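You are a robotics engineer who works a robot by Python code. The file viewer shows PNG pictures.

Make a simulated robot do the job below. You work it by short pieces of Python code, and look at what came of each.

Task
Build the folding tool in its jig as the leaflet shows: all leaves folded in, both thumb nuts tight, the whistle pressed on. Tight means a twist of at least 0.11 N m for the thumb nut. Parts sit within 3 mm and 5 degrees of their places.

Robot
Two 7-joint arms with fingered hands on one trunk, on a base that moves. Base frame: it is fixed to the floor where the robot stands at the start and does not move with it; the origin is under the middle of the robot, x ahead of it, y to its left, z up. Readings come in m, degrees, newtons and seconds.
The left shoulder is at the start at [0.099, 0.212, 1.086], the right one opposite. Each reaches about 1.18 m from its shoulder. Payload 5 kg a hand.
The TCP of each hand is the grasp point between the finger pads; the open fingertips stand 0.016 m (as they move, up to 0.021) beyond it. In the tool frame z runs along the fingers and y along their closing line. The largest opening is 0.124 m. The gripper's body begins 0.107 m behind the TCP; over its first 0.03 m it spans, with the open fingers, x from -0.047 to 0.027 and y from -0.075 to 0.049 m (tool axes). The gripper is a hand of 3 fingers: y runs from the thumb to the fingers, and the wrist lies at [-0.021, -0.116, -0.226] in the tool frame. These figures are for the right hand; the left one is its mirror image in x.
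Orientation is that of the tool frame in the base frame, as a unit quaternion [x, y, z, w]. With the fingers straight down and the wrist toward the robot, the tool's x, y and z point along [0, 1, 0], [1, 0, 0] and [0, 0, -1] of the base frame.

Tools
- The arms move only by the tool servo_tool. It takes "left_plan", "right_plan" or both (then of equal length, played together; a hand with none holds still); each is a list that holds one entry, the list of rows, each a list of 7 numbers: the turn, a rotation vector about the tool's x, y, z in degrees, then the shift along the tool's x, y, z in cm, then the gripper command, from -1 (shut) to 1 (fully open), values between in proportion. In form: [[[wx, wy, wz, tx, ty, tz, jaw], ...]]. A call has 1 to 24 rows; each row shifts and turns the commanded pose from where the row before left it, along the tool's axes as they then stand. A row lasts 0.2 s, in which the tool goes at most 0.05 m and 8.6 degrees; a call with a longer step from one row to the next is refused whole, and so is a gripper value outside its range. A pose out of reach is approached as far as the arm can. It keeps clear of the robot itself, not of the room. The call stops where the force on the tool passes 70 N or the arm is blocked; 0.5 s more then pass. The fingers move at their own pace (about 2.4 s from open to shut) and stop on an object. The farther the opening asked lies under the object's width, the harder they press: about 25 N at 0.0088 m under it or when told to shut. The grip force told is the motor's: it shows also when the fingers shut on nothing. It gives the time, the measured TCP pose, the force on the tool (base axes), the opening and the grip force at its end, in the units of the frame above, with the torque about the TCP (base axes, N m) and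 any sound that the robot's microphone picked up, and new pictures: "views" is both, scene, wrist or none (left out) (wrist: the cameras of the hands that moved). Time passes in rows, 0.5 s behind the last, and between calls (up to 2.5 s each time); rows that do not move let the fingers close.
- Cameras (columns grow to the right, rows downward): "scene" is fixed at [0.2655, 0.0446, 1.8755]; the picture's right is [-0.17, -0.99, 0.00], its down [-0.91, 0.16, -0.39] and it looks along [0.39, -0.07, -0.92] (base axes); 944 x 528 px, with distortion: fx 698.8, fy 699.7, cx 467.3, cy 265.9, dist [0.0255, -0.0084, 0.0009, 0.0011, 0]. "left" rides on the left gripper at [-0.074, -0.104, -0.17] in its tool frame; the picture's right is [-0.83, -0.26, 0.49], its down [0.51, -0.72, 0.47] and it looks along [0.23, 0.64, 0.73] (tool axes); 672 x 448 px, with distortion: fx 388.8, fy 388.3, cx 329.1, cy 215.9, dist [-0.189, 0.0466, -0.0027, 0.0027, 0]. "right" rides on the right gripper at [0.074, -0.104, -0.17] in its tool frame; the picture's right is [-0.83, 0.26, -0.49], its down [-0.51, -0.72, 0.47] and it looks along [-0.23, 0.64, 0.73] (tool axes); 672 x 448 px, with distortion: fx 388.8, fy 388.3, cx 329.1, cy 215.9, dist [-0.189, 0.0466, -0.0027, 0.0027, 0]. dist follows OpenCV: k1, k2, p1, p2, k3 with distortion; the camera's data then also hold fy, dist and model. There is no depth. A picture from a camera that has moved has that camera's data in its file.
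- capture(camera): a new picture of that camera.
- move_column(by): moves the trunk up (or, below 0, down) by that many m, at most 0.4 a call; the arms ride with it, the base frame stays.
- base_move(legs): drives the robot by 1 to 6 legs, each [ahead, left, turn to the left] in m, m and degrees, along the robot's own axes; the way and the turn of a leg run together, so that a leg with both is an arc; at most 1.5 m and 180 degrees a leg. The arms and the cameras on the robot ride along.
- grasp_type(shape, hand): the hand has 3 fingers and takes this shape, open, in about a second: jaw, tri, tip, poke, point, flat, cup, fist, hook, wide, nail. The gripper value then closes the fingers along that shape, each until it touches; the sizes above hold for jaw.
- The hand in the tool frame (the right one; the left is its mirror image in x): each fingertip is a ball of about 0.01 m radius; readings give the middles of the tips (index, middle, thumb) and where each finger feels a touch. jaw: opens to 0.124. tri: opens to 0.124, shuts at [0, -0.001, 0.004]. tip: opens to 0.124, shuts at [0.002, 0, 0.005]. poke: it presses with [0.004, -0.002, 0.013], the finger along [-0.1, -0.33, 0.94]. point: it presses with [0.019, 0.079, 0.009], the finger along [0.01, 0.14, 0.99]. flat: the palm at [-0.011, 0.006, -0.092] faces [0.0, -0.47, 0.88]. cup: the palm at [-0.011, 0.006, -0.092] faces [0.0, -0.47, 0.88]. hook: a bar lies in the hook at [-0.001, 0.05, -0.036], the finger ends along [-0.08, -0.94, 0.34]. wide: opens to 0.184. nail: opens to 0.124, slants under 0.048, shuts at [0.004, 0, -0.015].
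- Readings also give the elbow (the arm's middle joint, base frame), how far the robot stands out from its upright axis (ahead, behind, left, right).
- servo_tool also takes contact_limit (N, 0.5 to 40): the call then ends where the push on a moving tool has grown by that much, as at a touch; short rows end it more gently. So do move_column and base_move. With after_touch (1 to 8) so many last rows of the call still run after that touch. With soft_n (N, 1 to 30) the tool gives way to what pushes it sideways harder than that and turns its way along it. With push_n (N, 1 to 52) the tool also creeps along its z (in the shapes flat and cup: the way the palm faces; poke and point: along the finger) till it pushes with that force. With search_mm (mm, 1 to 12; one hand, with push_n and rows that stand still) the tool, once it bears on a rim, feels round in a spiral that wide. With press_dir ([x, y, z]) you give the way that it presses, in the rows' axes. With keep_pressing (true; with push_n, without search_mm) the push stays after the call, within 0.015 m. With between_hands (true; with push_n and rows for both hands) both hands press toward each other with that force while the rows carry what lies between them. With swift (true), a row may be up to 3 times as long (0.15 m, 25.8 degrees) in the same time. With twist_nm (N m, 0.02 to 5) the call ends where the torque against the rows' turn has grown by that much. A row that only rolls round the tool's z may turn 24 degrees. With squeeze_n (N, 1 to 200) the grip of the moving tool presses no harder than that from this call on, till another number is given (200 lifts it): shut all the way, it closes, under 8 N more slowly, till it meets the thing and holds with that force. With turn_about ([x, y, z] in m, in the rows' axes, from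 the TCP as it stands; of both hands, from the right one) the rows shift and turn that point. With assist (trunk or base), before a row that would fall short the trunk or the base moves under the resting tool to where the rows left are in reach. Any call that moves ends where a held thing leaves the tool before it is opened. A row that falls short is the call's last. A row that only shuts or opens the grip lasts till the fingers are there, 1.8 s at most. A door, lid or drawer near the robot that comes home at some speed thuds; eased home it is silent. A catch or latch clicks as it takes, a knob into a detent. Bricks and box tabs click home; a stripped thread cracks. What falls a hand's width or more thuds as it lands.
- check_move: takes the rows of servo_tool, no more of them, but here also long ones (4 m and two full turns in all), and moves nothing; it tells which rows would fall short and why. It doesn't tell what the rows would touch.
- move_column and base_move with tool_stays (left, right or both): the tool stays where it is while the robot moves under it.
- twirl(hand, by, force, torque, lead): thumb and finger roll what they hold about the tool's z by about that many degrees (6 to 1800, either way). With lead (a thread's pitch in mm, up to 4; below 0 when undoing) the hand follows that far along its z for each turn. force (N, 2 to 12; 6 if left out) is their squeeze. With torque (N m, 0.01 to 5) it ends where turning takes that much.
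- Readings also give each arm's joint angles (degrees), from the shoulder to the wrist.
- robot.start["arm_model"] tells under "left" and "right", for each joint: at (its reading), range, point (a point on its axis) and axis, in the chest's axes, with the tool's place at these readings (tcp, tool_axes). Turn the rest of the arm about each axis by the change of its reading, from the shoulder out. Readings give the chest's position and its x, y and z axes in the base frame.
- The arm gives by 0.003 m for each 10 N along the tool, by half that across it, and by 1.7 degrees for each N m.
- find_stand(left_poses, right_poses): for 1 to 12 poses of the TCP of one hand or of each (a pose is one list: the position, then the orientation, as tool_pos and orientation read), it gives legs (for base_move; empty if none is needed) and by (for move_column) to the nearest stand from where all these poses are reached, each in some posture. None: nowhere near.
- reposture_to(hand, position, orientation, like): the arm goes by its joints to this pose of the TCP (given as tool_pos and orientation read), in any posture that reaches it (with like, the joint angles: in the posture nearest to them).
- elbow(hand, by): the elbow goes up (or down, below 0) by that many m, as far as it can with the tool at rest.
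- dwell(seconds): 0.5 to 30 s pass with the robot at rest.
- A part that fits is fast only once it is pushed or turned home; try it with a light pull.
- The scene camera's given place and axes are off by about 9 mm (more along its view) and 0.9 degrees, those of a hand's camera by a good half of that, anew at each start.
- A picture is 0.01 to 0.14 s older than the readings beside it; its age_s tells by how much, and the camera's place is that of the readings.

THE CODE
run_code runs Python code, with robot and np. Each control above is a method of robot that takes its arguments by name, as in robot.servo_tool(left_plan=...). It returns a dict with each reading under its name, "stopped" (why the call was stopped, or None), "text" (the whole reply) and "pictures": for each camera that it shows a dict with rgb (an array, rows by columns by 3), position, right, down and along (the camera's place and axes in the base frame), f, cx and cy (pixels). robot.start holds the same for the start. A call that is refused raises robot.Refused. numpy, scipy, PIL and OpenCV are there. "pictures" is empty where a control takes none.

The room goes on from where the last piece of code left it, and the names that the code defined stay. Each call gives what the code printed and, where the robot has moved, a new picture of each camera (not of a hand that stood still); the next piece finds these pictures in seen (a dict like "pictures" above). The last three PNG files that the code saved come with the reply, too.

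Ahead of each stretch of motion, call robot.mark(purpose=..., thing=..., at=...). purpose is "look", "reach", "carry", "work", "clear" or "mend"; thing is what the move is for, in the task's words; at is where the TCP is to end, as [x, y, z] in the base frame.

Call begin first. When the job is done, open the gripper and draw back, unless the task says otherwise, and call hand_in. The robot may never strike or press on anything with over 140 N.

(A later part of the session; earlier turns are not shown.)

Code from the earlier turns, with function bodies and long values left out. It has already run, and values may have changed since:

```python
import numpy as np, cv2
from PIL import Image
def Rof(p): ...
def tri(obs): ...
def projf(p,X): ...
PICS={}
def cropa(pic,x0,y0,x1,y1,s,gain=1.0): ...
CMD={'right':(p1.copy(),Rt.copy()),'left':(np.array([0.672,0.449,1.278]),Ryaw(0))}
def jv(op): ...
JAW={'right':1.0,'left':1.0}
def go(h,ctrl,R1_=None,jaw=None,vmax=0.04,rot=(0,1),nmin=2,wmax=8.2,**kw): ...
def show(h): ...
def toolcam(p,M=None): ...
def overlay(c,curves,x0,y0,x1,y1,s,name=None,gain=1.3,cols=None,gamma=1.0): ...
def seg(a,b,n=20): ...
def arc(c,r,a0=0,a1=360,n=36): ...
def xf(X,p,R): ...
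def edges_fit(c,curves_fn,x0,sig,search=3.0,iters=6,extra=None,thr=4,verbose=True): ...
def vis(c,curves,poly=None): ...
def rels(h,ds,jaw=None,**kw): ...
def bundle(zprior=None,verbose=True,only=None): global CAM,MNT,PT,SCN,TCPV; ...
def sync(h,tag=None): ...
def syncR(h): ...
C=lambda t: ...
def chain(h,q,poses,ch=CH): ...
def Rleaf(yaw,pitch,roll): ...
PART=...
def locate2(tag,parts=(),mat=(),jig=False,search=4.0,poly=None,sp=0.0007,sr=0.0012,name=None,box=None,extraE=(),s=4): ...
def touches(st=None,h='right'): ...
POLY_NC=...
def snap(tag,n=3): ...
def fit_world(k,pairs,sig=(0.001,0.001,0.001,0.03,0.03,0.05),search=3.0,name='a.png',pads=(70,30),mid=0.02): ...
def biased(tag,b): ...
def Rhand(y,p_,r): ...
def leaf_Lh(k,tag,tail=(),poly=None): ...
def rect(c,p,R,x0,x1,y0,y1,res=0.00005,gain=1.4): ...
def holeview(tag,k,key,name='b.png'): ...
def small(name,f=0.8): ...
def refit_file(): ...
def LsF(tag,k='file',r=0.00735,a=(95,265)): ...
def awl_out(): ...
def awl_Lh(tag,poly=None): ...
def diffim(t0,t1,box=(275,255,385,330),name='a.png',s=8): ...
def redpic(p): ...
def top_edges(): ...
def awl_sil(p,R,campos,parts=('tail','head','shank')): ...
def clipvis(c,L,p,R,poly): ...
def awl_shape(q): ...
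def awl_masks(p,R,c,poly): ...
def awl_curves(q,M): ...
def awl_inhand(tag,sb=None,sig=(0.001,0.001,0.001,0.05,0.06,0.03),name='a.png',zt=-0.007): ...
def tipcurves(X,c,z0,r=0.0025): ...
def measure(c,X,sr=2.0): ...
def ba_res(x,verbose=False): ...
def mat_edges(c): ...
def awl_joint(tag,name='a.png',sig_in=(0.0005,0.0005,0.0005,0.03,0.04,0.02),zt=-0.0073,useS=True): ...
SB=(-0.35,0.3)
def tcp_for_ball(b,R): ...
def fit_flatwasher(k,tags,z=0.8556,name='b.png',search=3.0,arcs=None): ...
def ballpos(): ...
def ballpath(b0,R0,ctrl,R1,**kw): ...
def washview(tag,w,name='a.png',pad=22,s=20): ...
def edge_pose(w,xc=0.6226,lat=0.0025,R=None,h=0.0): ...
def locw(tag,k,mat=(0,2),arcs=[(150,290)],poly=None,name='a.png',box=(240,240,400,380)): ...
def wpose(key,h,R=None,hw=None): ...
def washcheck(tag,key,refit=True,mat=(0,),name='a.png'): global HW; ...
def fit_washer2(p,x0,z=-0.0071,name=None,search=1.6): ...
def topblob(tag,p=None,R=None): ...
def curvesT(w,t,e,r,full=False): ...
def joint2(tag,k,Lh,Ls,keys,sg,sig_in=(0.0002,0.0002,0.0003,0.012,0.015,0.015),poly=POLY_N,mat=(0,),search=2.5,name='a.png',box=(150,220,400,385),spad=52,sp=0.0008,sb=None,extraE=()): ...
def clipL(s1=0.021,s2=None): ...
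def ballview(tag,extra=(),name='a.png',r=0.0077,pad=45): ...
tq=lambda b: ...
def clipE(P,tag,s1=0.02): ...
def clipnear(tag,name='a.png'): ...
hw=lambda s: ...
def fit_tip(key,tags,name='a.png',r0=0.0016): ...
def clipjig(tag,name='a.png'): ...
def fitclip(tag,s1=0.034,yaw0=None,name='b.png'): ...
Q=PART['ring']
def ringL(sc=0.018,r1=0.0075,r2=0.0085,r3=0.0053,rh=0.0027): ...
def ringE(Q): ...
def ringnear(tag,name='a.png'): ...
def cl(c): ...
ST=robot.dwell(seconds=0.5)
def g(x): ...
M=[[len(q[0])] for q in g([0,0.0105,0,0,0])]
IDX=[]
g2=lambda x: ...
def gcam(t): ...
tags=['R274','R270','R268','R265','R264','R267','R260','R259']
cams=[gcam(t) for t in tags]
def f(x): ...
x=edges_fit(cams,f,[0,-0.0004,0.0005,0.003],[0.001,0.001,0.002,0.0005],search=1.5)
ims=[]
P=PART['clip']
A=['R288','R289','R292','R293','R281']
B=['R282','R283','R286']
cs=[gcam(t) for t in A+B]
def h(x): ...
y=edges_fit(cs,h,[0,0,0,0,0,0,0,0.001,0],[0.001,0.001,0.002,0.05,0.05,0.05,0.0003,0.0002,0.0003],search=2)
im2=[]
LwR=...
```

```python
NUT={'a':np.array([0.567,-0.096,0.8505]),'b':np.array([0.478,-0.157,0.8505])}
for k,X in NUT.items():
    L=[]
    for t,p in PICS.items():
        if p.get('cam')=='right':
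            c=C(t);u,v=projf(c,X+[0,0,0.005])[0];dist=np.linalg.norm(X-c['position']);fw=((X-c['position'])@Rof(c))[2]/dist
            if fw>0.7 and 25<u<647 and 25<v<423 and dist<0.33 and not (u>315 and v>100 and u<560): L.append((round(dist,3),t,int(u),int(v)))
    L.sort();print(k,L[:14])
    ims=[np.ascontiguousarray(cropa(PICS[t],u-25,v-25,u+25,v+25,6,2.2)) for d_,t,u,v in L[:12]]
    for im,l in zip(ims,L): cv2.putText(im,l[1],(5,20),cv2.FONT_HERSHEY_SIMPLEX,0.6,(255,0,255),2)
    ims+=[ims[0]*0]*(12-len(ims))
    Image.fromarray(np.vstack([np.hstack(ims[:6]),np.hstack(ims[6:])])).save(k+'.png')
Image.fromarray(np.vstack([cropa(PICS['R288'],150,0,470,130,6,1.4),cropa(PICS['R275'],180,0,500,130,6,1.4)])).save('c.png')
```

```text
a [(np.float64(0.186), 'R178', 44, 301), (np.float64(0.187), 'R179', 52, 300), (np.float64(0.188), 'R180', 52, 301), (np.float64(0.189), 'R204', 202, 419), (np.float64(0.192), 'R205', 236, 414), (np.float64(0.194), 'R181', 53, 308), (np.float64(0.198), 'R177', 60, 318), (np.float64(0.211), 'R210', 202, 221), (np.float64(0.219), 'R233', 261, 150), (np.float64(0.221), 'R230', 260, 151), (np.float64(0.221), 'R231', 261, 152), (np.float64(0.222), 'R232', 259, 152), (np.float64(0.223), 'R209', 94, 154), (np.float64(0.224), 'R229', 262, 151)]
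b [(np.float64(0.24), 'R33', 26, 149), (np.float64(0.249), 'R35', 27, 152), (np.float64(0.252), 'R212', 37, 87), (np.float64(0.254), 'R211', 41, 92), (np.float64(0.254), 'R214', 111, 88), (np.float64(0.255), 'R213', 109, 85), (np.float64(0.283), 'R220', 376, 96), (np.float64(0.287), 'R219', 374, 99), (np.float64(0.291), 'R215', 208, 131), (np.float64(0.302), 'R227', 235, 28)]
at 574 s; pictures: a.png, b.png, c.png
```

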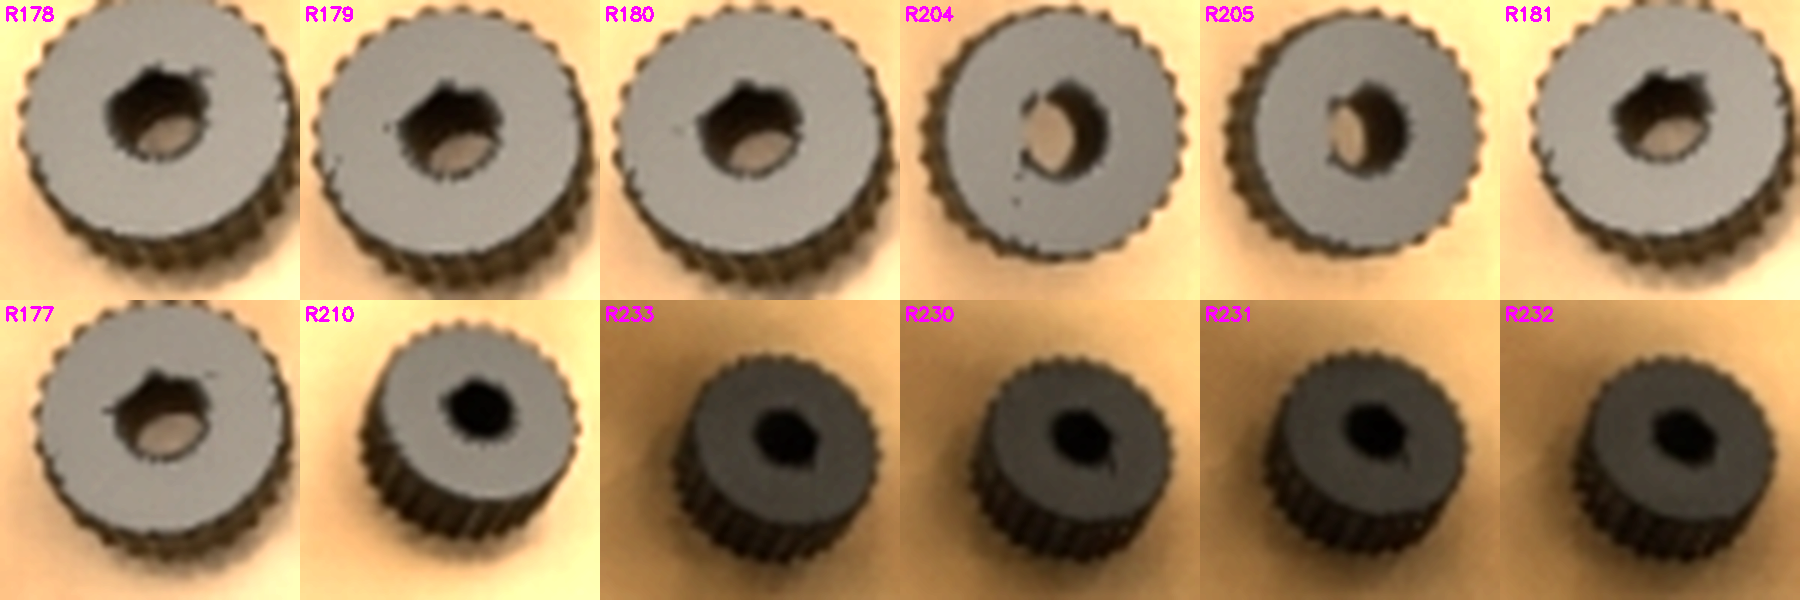

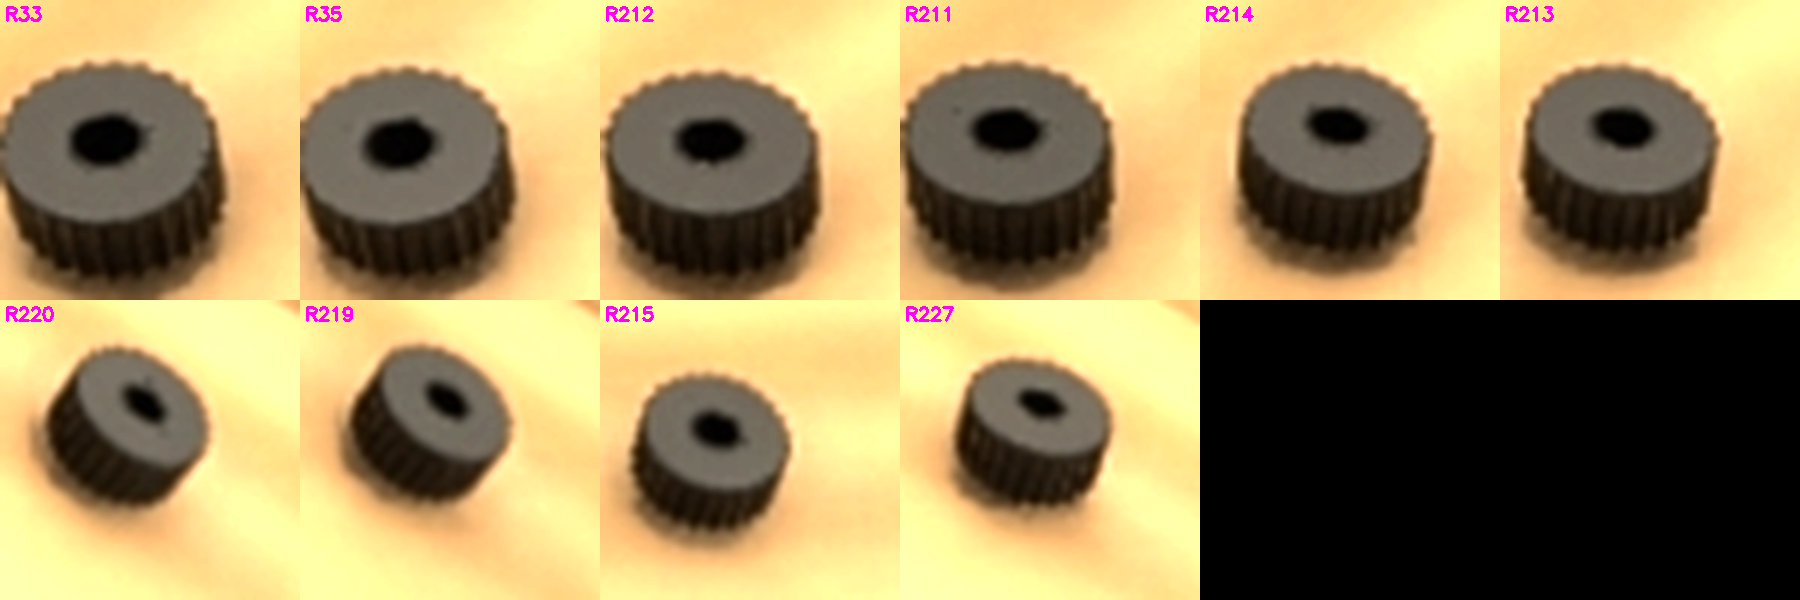

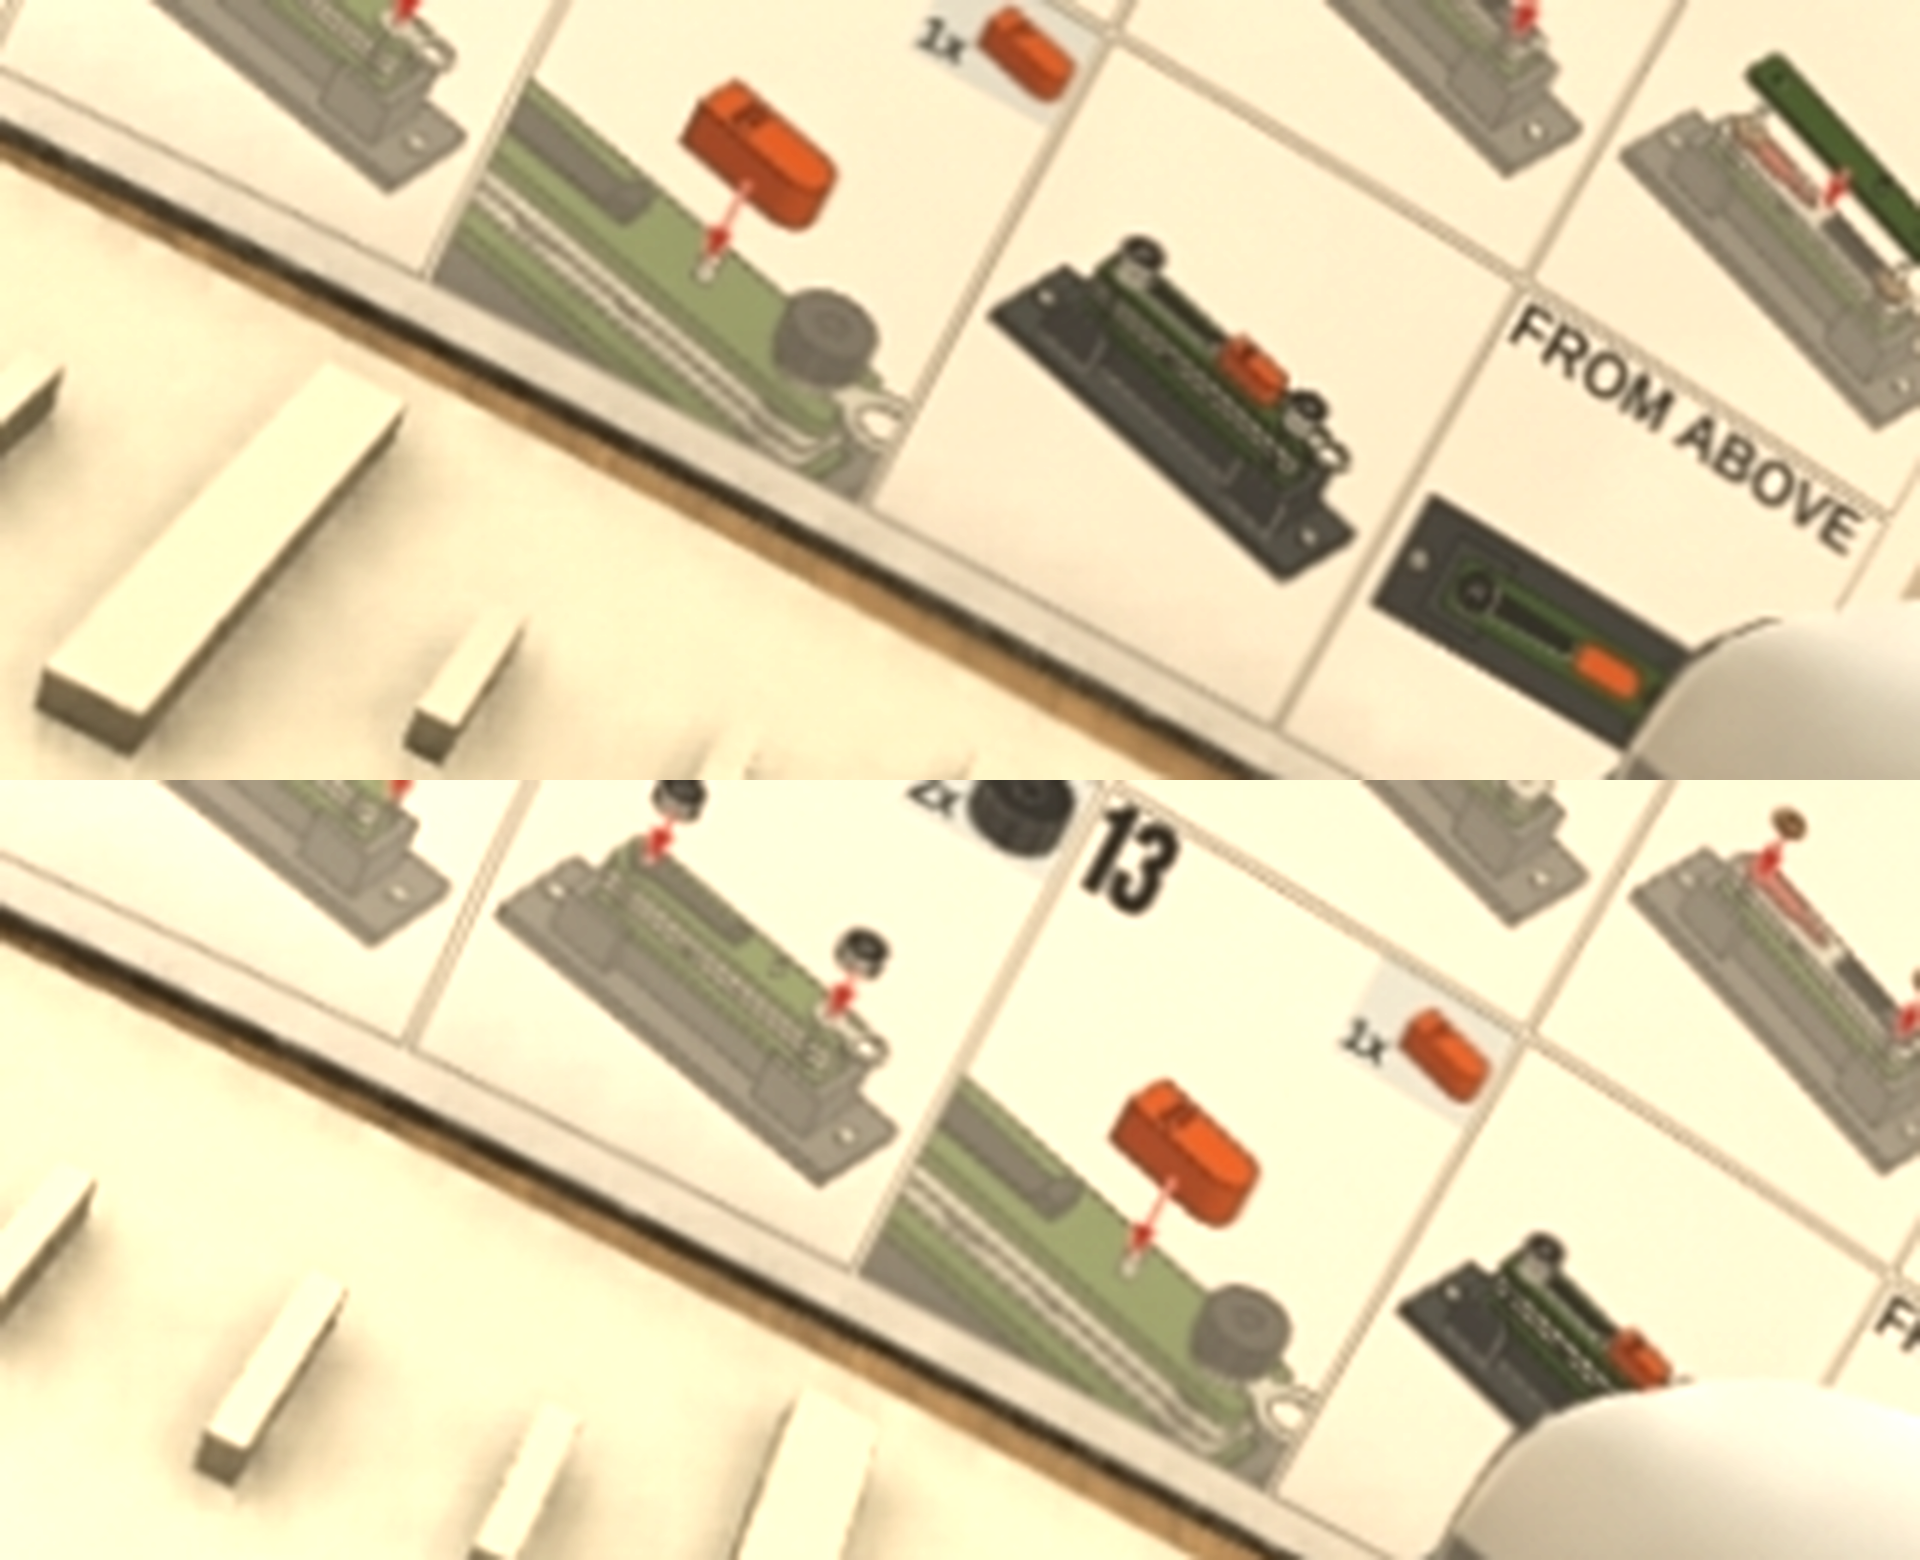

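```python
def nutcurves(c,X,r,hk,rh=0.0028):
    d=c['position']-X;a=np.degrees(np.arctan2(d[1],d[0]))
    return [arc(X,r,a+100,a+260,18),arc(X,r-0.0003,a-70,a+70,14),arc(X-[0,0,hk],r,a-65,a+65,14),arc(X,rh,0,360,12)]
NF={}
for k,tags in (('a',['R177','R204','R205','R210','R233','R209']),('b',['R33','R212','R214','R220','R215','R227'])):
    cams=[C(t) for t in tags]
    obs=[]
    # start from the dark hole's centre
    for c in cams:
        u,v=np.round(projf(c,NUT[k]+[0,0,0.011])[0]).astype(int);g=c['rgb'][v-7:v+8,u-7:u+8].astype(float).sum(2);w=np.clip(np.percentile(g,25)-g,0,None);yy,xx=np.mgrid[-7:8,-7:8];obs.append((c,u+(w*xx).sum()/w.sum(),v+(w*yy).sum()/w.sum()))
    X0,res=tri(obs);print(k,X0,np.round(res,4))
    f=lambda x:[nutcurves(c,X0+x[:3],x[3],x[4],x[5]) for c in cams]
    x=edges_fit(cams,f,[0,0,0,0.0088,0.008,0.0028],[0.002,0.002,0.002,0.001,0.002,0.0005],search=3.5);NF[k]=X0+x[:3];print(NF[k],x[3:]*1000)
    ims=[]
    for c,cv in zip(cams,f(x)):
        u,v=np.round(projf(c,NF[k]-[0,0,0.004])[0]).astype(int);u=int(np.clip(u,26,645));v=int(np.clip(v,26,421));ims.append(overlay(c,cv,u-26,v-26,u+26,v+26,6,gain=1.8,gamma=0.8,cols=[(255,0,255)]*9))
    Image.fromarray(np.hstack(ims)).save(k+'.png')
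c=C('R275');Image.fromarray(np.hstack([cropa(PICS['R256'],490,330,560,448,8,1.6),cropa(PICS['R257'],490,330,560,448,8,1.6),cropa(PICS['R294'],220,0,290,118,8,1.5)])).save('c.png')
```

```text
a [ 0.5674 -0.0946  0.8622] [0.001  0.0009 0.0003 0.0006 0.001  0.0005]
edge rms px 0.33 med 0.29 n 348 used 331
[ 0.567  -0.0944  0.861 ] [8.7152 7.4892 3.0097]
b [ 0.4772 -0.1598  0.8595] [0.0003 0.0001 0.0008 0.0005 0.0009 0.0007]
edge rms px 0.30 med 0.27 n 348 used 278
[ 0.4771 -0.1612  0.8603] [8.6787 7.6902 2.6986]
at 574 s; pictures: a.png, b.png, c.png
```

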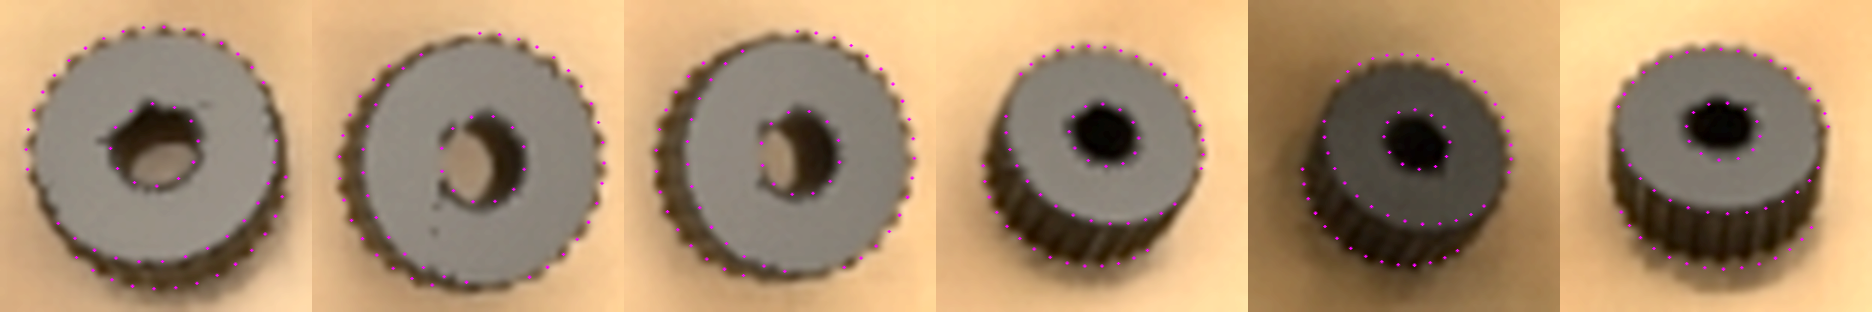

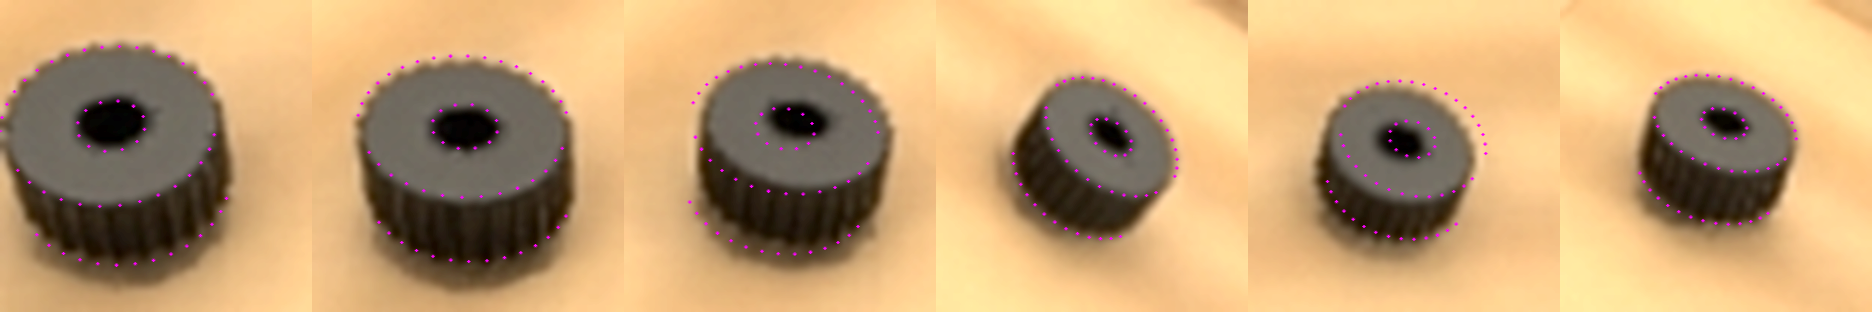

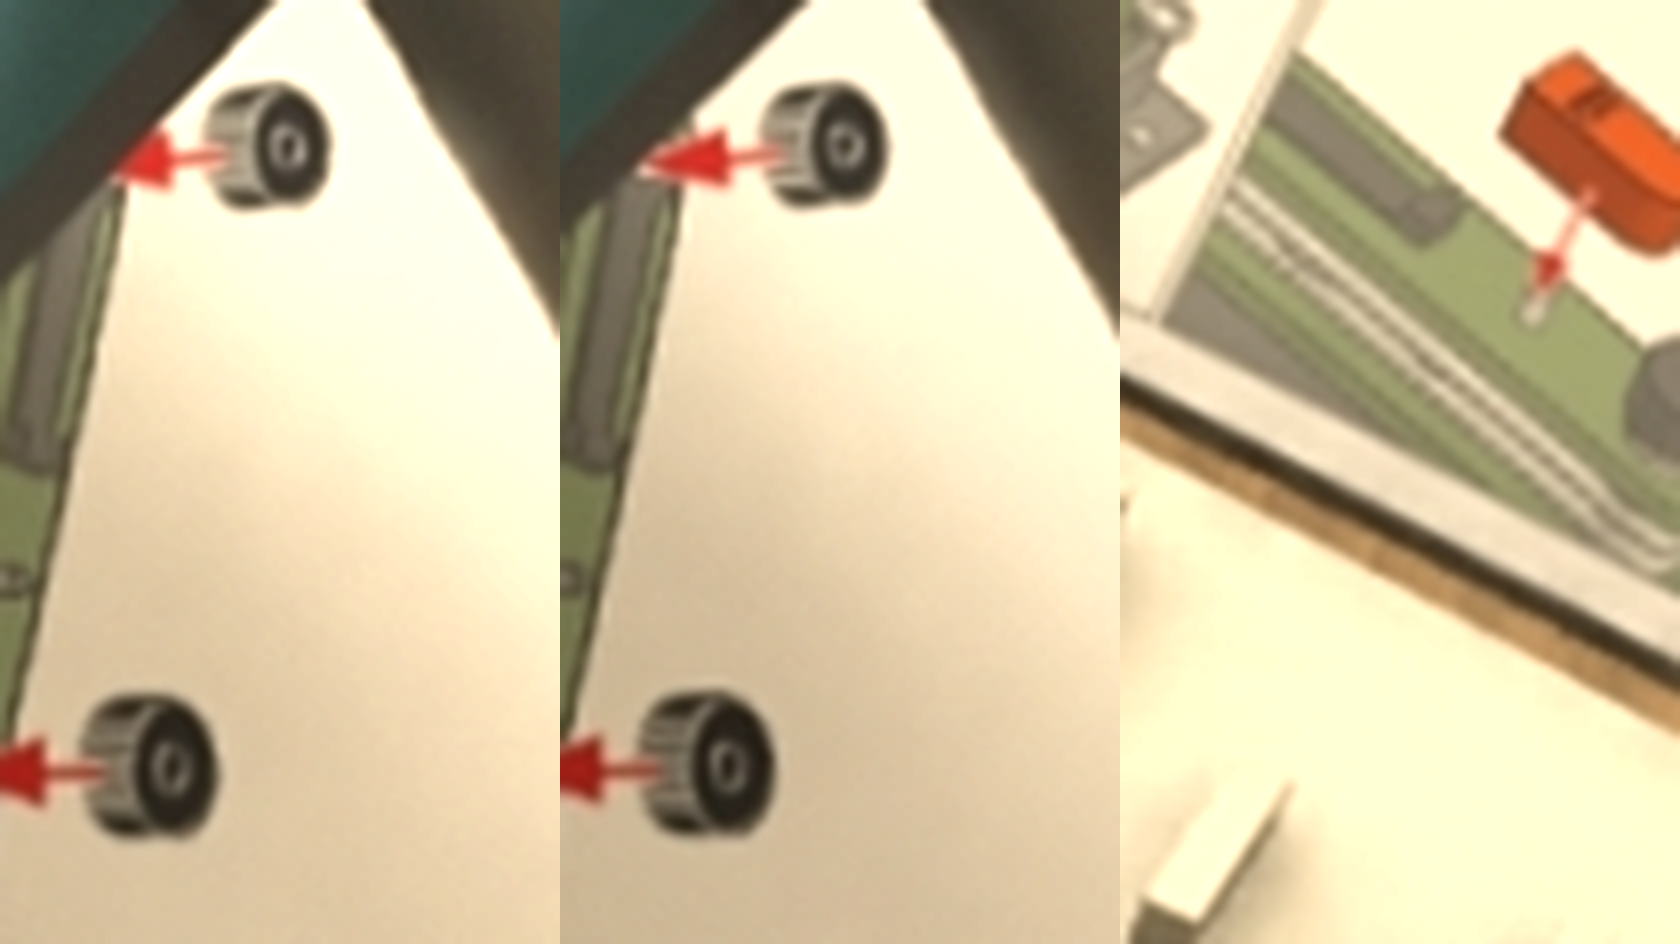

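```python
q0=np.array(ST['right_joint angles'])
print([j['range'] for j in robot.start['arm_model']['right']['joints']] if 'joints' in robot.start['arm_model']['right'] else robot.start['arm_model']['right'].keys())
for yaw in (0,25,50):
    print(yaw);chain('right',q0,[([0.55,-0.03,0.91],Rhand(yaw/2,0,0)),([0.567,-0.094,0.866],Rhand(yaw,0,0)),([0.52,-0.13,0.89],Rhand(yaw,0,0)),([0.477,-0.161,0.866],Rhand(yaw,0,0))])
print('posts');chain('right',q0,[([0.5267,0.062,0.91],Rhand(y,0,0)) for y in (0,-20,-40)]);chain('right',q0,[([0.5267,0.152,0.91],Rhand(y,0,0)) for y in (0,-20,-40)]);
```

```text
dict_keys(['at', 'range', 'point', 'axis', 'slides', 'tcp', 'tool_axes'])
0
[ 0.55 -0.03  0.91] e 0.0000 m 16.7 [119.  54. -94. 127.  49. -77.  79.] elbow [ 0.277 -0.464  1.167]
[ 0.567 -0.094  0.866] e 0.0000 m 19.8 [110.  60. -90. 124.  45. -71.  72.] elbow [ 0.229 -0.497  1.131]
[ 0.52 -0.13  0.89] e 0.0000 m 12.9 [108.  68. -85. 131.  47. -73.  69.] elbow [ 0.174 -0.529  1.136]
[ 0.477 -0.161  0.866] e 0.0000 m 8.3 [101.  74. -82. 136.  44. -70.  69.] elbow [ 0.119 -0.551  1.131]
25
[ 0.55 -0.03  0.91] e 0.0000 m 17.5 [118.  56. -92. 126.  52. -69.  65.] elbow [ 0.259 -0.479  1.162]
[ 0.567 -0.094  0.866] e 0.0000 m 23.2 [109.  64. -87. 121.  58. -55.  40.] elbow [ 0.203 -0.513  1.131]
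[ 0.52 -0.13  0.89] e 0.0000 m 16.8 [105.  71. -81. 127.  61. -57.  37.] elbow [ 0.145 -0.542  1.136]
[ 0.477 -0.161  0.866] e 0.0000 m 12.6 [ 98.  78. -78. 131.  58. -53.  36.] elbow [ 0.091 -0.561  1.137]
50
[ 0.55 -0.03  0.91] e 0.0000 m 19.3 [118.  58. -92. 125.  58. -60.  50.] elbow [ 0.246 -0.488  1.163]
[ 0.567 -0.094  0.866] e 0.0000 m 29.6 [110.  64. -87. 114.  82. -48.   1.] elbow [ 0.203 -0.514  1.134]
[ 0.52 -0.13  0.89] e 0.0000 m 23.3 [105.  71. -81. 121.  84. -51.  -1.] elbow [ 0.146 -0.542  1.137]
[ 0.477 -0.161  0.866] e 0.0000 m 19.2 [ 99.  78. -78. 125.  83. -48.  -4.] elbow [ 0.093 -0.56   1.137]
posts
[0.527 0.062 0.91 ] e 0.0000 m 16.1 [122.  42. -97. 128.  49. -83.  90.] elbow [ 0.343 -0.395  1.181]
[0.527 0.062 0.91 ] e 0.0000 m 18.1 [ 129.   36. -104.  126.   54.  -92.  113.] elbow [ 0.372 -0.351  1.225]
[0.527 0.062 0.91 ] e 0.0000 m 19.1 [ 136.   28. -112.  122.   66.  -96.  134.] elbow [ 0.391 -0.298  1.28 ]
[0.527 0.152 0.91 ] e 0.0000 m 21.2 [124.  30. -99. 123.  51. -85.  97.] elbow [ 0.397 -0.308  1.199]
[0.527 0.152 0.91 ] e 0.0000 m 23.1 [ 131.   23. -107.  120.   59.  -92.  119.] elbow [ 0.413 -0.256  1.252]
[0.527 0.152 0.91 ] e 0.0000 m 19.7 [ 137.   16. -112.  115.   71.  -95.  138.] elbow [ 0.419 -0.203  1.296]
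at 574 s; pictures: none, as the robot has not moved
```

```python
Rn=Rhand(8,0,0);NG_T=np.array([0.002,0,0.005])
Xa=NF['a'].copy();pg=Xa-Rn@NG_T;print(pg)
robot.mark(purpose='reach',thing='thumb nut',at=list(np.round(pg,4)))
sync('right');syncR('right');p0=CMD['right'][0]
go('right',[p0+[0.004,-0.02,0.015],pg+[0,0.02,0.045],pg+[0,0,0.03]],Rn,vmax=0.032,rot=(0.1,0.9))
ST=robot.grasp_type(shape='tip',hand='right');JAW['right']=1.0
p0=CMD['right'][0]
rels('right',[(0,0,-0.0016*i) for i in range(1,10)],jv(0.030))
ST=robot.dwell(seconds=0.5)
show('right');snap('R295')
Image.fromarray(cropa(PICS['R295'],220,190,420,400,4,1.6)).save('a.png')
```

```text
[ 0.5673 -0.0964  0.866 ]
t 579.4 right [ 0.5664 -0.0961  0.8802] -cmd mm [-0.9  0.3 -1.4] ypr [7.87 0.08 0.09] F [-0.8, -0.5, 0.2] T [0.01, -0.01, 0.02] open 0.0299 grip 0.0
   q [124.5, 61.3, -104.8, 123.9, 50.4, -60.8, 67.3] elbow [0.2294, -0.5021, 1.1897] tips [[0.0021, 0.0245, 0.0051], [-0.0127, -0.0051, -0.0565], [-0.0001, -0.0264, 0.0029]]
    ['left_mean force: [0.2, -0.17, -0.32]', 'right_mean force: [0.32, 0.2, -0.13]']
at 579 s; pictures: scene, right, a.png
```

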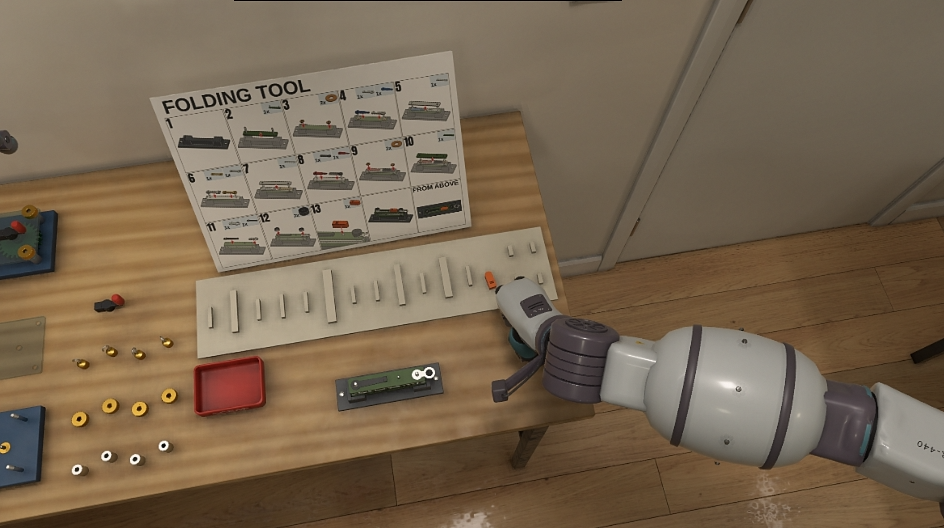

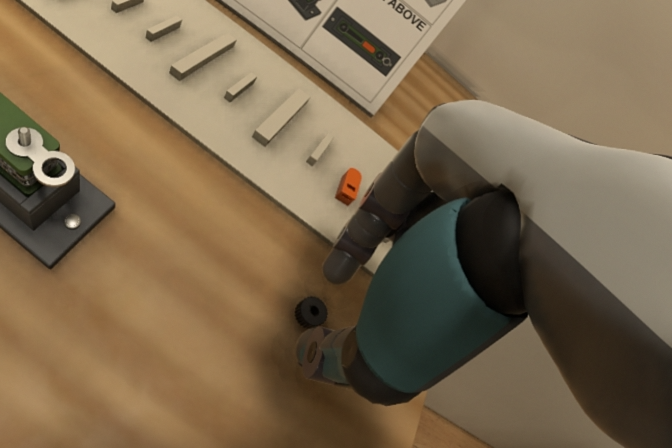

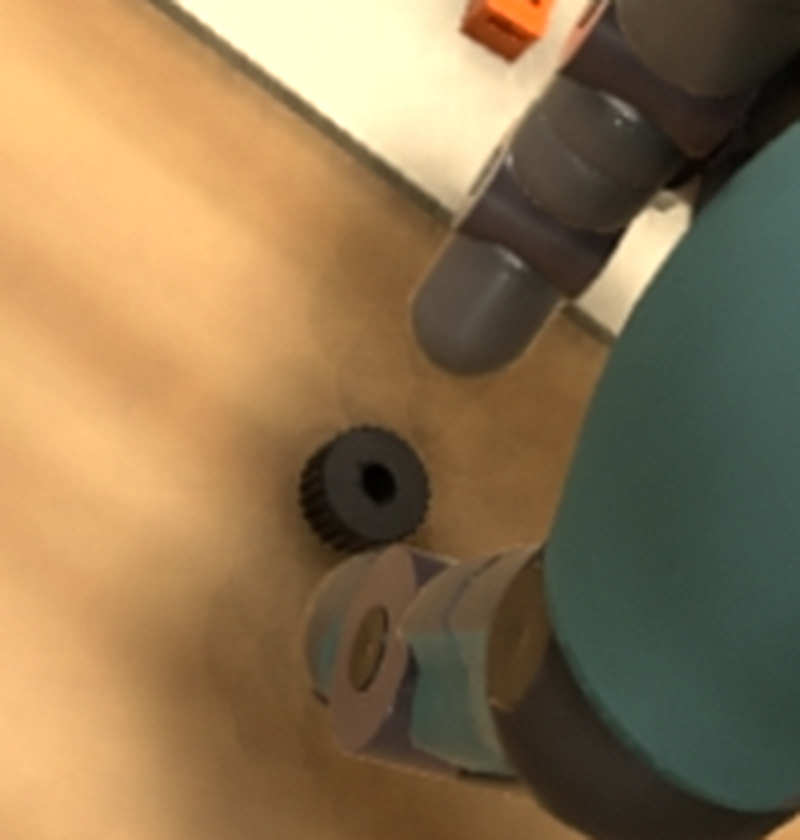

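```python
POLY_T=[[(318,262),(340,220),(385,160),(420,120),(430,95),(672,95),(672,448),(440,448),(395,410),(350,392),(292,380),(290,340),(305,322),(345,322),(358,300),(355,280),(330,290)]]
locate2('R295',mat=(0,),jig=True,poly=POLY_T+[[(290,292),(332,292),(332,332),(290,332)]])
def fit_nut(tags,X0,sig=(0.002,0.002,0.0005),name='a.png',poly=None,hk=0.0076,r=0.0087,search=3.5,tool=False):
    cams=[toolcam(PICS[t]) if tool else C(t) for t in tags];X0=np.array(X0,float);up=-1 if tool else 1
    def cur(c,X):
        d=c['position']-X;a=np.degrees(np.arctan2(d[1],d[0]))
        return [arc(X,r,a+100,a+260,20),arc(X-[0,0,hk*up],r,a-65,a+65,14),arc(X,0.0027,0,360,12),arc(X,r-0.0003,a-70,a+70,14)]
    I=[]
    for c in cams:
        I_=[]
        for X in cur(c,X0):
            uv=projf(c,X);m=np.array([all(cv2.pointPolygonTest(np.array(pl,np.float32),(float(u),float(v)),True)<-1.0 for pl in (poly or [])) for u,v in uv]);idx=np.where(m)[0]
            I_.append([s_ for s_ in np.split(idx,np.where(np.diff(idx)>1)[0]+1) if len(s_)>2])
        I.append(I_)
    f=lambda x:[[X[s_] for X,ss in zip(cur(c,X0+x),I_) for s_ in ss] for c,I_ in zip(cams,I)]
    x=edges_fit(cams,f,np.zeros(3),sig,search=search);ims=[]
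    for c,cv in zip(cams,f(x)):
        pad=14 if c['cam']=='scene' else 32;u,v=np.round(projf(c,X0)[0]).astype(int);u=int(np.clip(u,pad,c['rgb'].shape[1]-pad-1));ims.append(cv2.resize(overlay(c,cv,u-pad,v-pad,u+pad,v+pad,10,gain=2.2,gamma=0.7,cols=[(255,0,255)]*12),(640,640)))
    if name: Image.fromarray(np.hstack(ims)).save(name)
    return X0+x
Xa=fit_nut(['R295'],NF['a'],poly=[[(292,380),(296,335),(312,326),(345,326),(345,380)]]);print(Xa)
tp,tR=TCPV['R295'];print('nut top in tool',tR.T@(Xa-tp))
LwR=[arc([0,0,0],0.0076,50,100,6),arc([0,0,0],0.0076,200,310,12),arc([0.0181,0,0],0.0086,-135,135,26),arc([0.0181,0,0],0.0051,0,360,20)]
fit_world('ring',[('R295',LwR),(biased('SR295',SB),[arc([0,0,0],0.0079,50,310,20),arc([0.0181,0,0],0.0089,-135,135,26),arc([0.0181,0,0],0.0048,0,360,20)])],sig=(0.0004,0.0004,0.0003,0.1,0.02,0.005),search=2.5,pads=(45,18),mid=0.01,name='b.png')
```

```text
edge rms px 0.13 med 0.09 n 132 used 129
R295 tcp [ 0.5658 -0.0963  0.8809] d [-0.56 -0.21  0.68  0.03 -0.02 -0.02]
edge rms px 0.19 med 0.13 n 58 used 54
[ 0.5666 -0.0945  0.8608]
nut top in tool [0.0017 0.001  0.0201]
edge rms px 0.18 med 0.14 n 130 used 130
ring [0.5261 0.0628 0.8953] ypr [-90.64   1.62  -0.14]
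at 579 s; pictures: a.png, b.png
```

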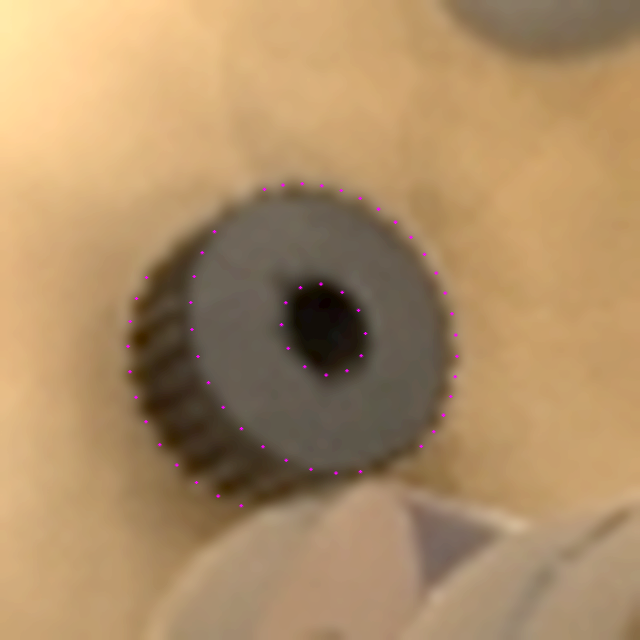

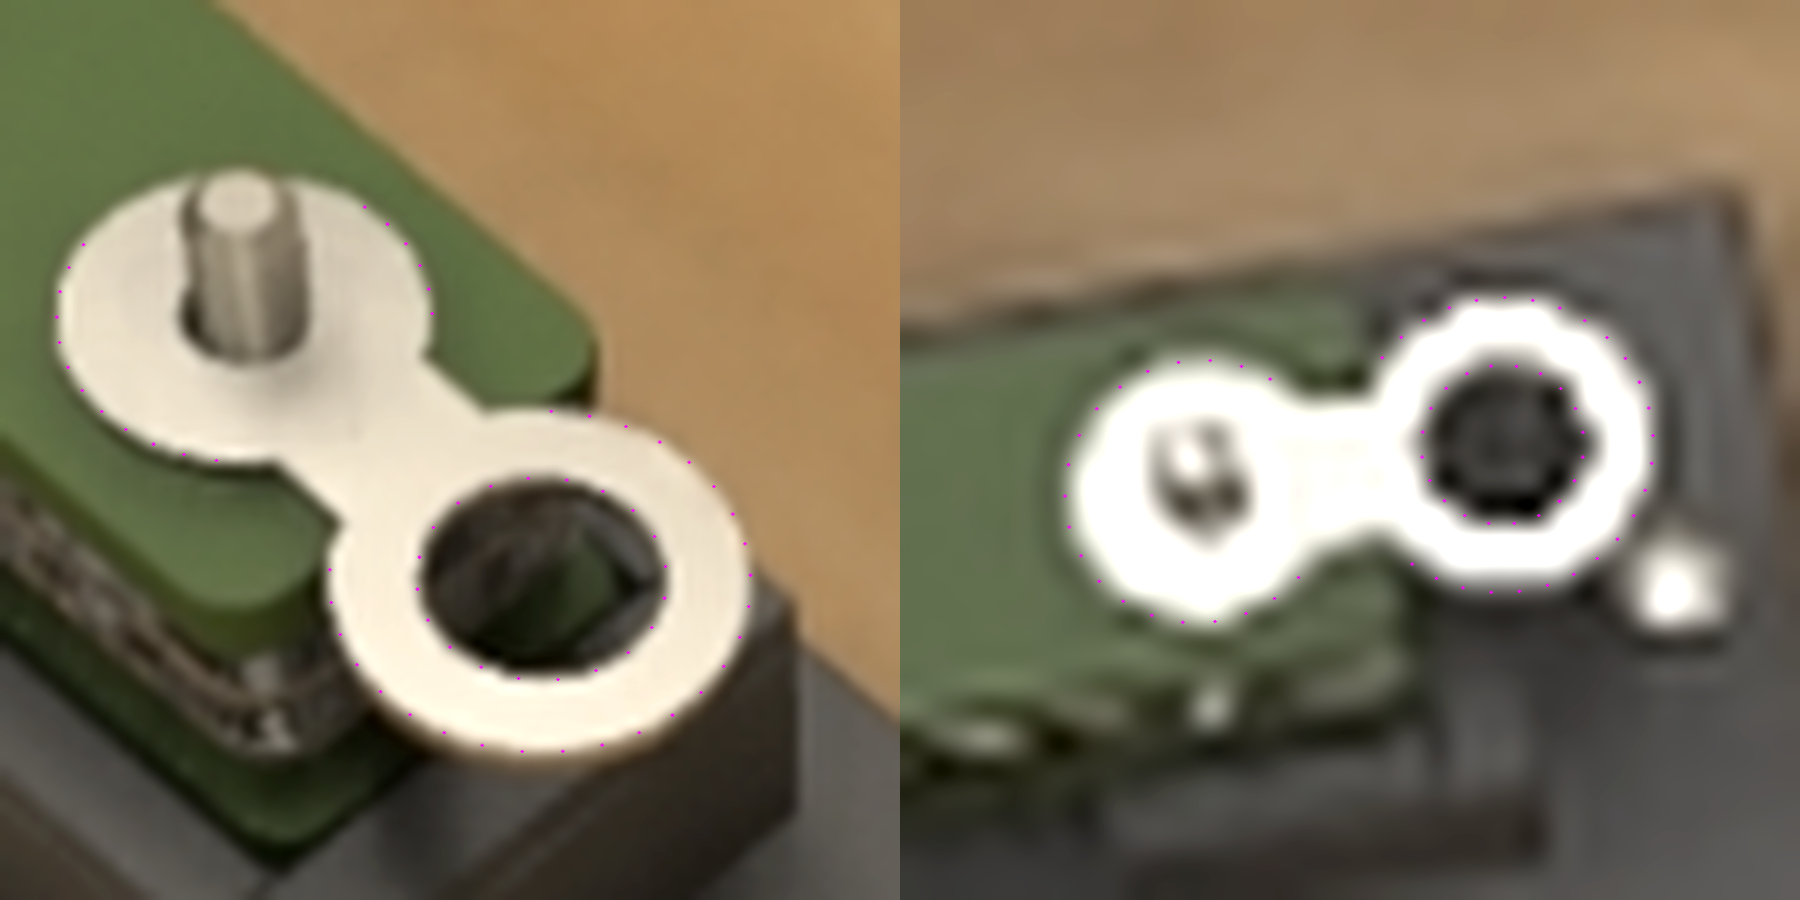

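```python
tgt=Xa-tR@np.array([0.0012,-0.0006,0.0]);D=tgt-tp;print(D)
sync('right');syncR('right')
zs=[0.003,0.0065,0.0095,0.0118,0.0133,0.0143,0.0151,0.0159,0.0167,0.0175]
rels('right',[(D[0]*min(1,(i+1)/3),D[1]*min(1,(i+1)/3),-z) for i,z in enumerate(zs)],jv(0.026),contact_limit=1.5)
show('right');snap('R296');print(touches())
locate2('R296',mat=(0,),jig=True,poly=POLY_T+[[(295,282),(345,282),(345,332),(295,332)]])
tp,tR=TCPV['R296'];print('nut top in tool',tR.T@(Xa-tp))
overlay(CAM['R296'],nutcurves(CAM['R296'],Xa,0.0087,0.0076),270,240,390,380,6,'a.png',gain=2,gamma=0.75);
```

```text
[ 0.0015  0.0007 -0.0201]
!! stopped in row 8 (right hand): the force on the tool changed by as much as was asked; the commanded pose now lies on the row's line, as far along as the tool got []
t 581.5 right [ 0.5685 -0.0948  0.8665] -cmd mm [0.6 0.6 3.8] ypr [ 7.87 -0.09  0.08] F [-0.9, -0.9, 0.8] T [0.03, 0.0, 0.02] open 0.0253 grip 0.1
   q [123.0, 60.9, -104.9, 123.3, 48.9, -60.1, 67.9] elbow [0.227, -0.5, 1.185] tips [[0.0023, 0.0236, 0.0048], [-0.0132, -0.0038, -0.0571], [-0.0005, -0.0241, 0.0031]]
    ["right joints allow a turn about the tool's z of: [110.0, -220.0]", "stopped in row 8 (right hand): the force on the tool changed by as much as was asked; the commanded pose now lies on the row's line, as far along as the tool got"]
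[None, None, None]
edge rms px 0.13 med 0.07 n 122 used 118
R296 tcp [ 0.5679 -0.0954  0.867 ] d [-0.56 -0.59  0.5   0.03  0.01 -0.03]
nut top in tool [ 0.0011 -0.0013  0.0062]
at 581 s; pictures: scene, right, a.png
```

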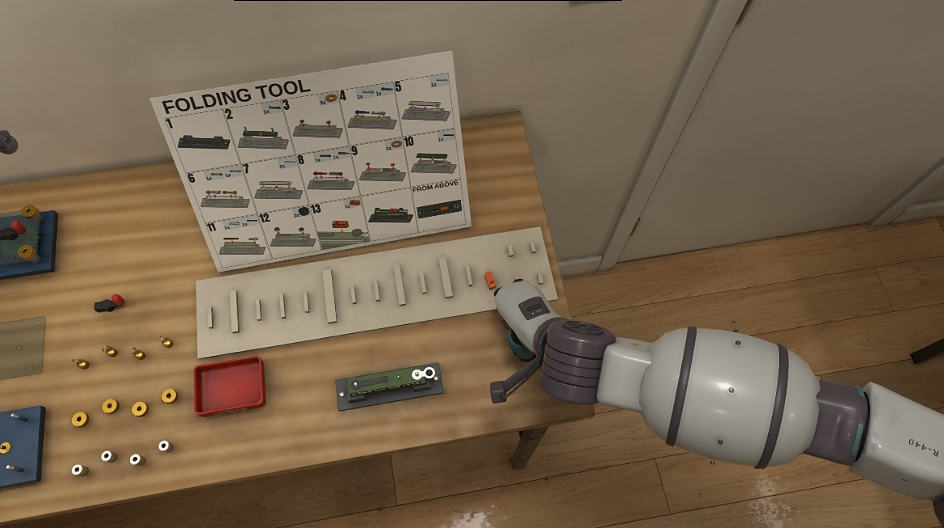

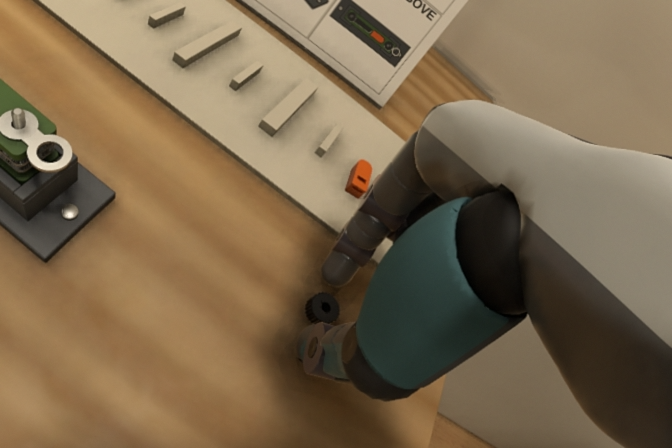

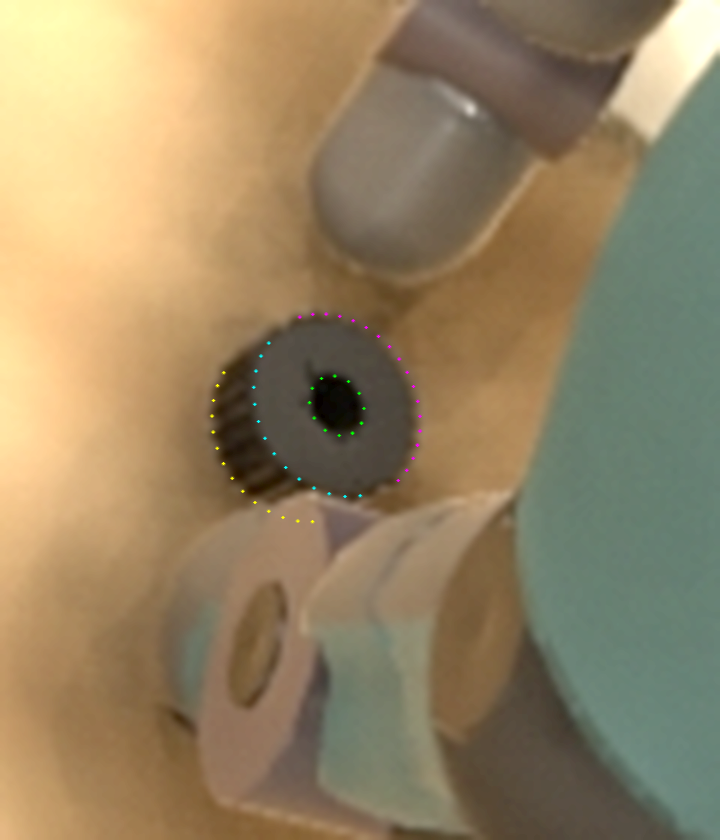

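```python
sync('right');syncR('right')
rels('right',[(0,0,0)]*4,[-1]*4,squeeze_n=5)
show('right');snap('R297');print(touches())
overlay(CAM['R296'],[],270,240,390,380,6,gain=2,gamma=0.75)
diffim('R296','R297',box=(280,250,370,360),s=6)
```

```text
t 583.2 right [ 0.5685 -0.0946  0.8669] -cmd mm [0.  0.2 0.4] ypr [7.87 0.08 0.09] F [-0.2, -0.1, 1.7] T [0.0, 0.03, 0.02] open 0.009 grip 5.2
   q [123.1, 60.9, -104.9, 123.3, 49.0, -60.1, 67.8] elbow [0.229, -0.5001, 1.1847] tips [[0.0032, 0.0137, 0.0064], [-0.0127, -0.0043, -0.0655], [0.0002, -0.0172, 0.0027]]
    ['left_mean force: [0.0, 0.1, -0.06]', 'right_mean force: [-0.01, -0.13, 0.94]', 'right_touch: [[0.0027, 0.0073, 0.0077], -, [-0.0002, -0.0086, 0.0081]]', "right joints allow a turn about the tool's z of: [110.0, -220.0]"]
[array([0.0027, 0.0073, 0.0077]), None, array([-0.0002, -0.0086,  0.0081])]
at 583 s; pictures: scene, right, a.png
```

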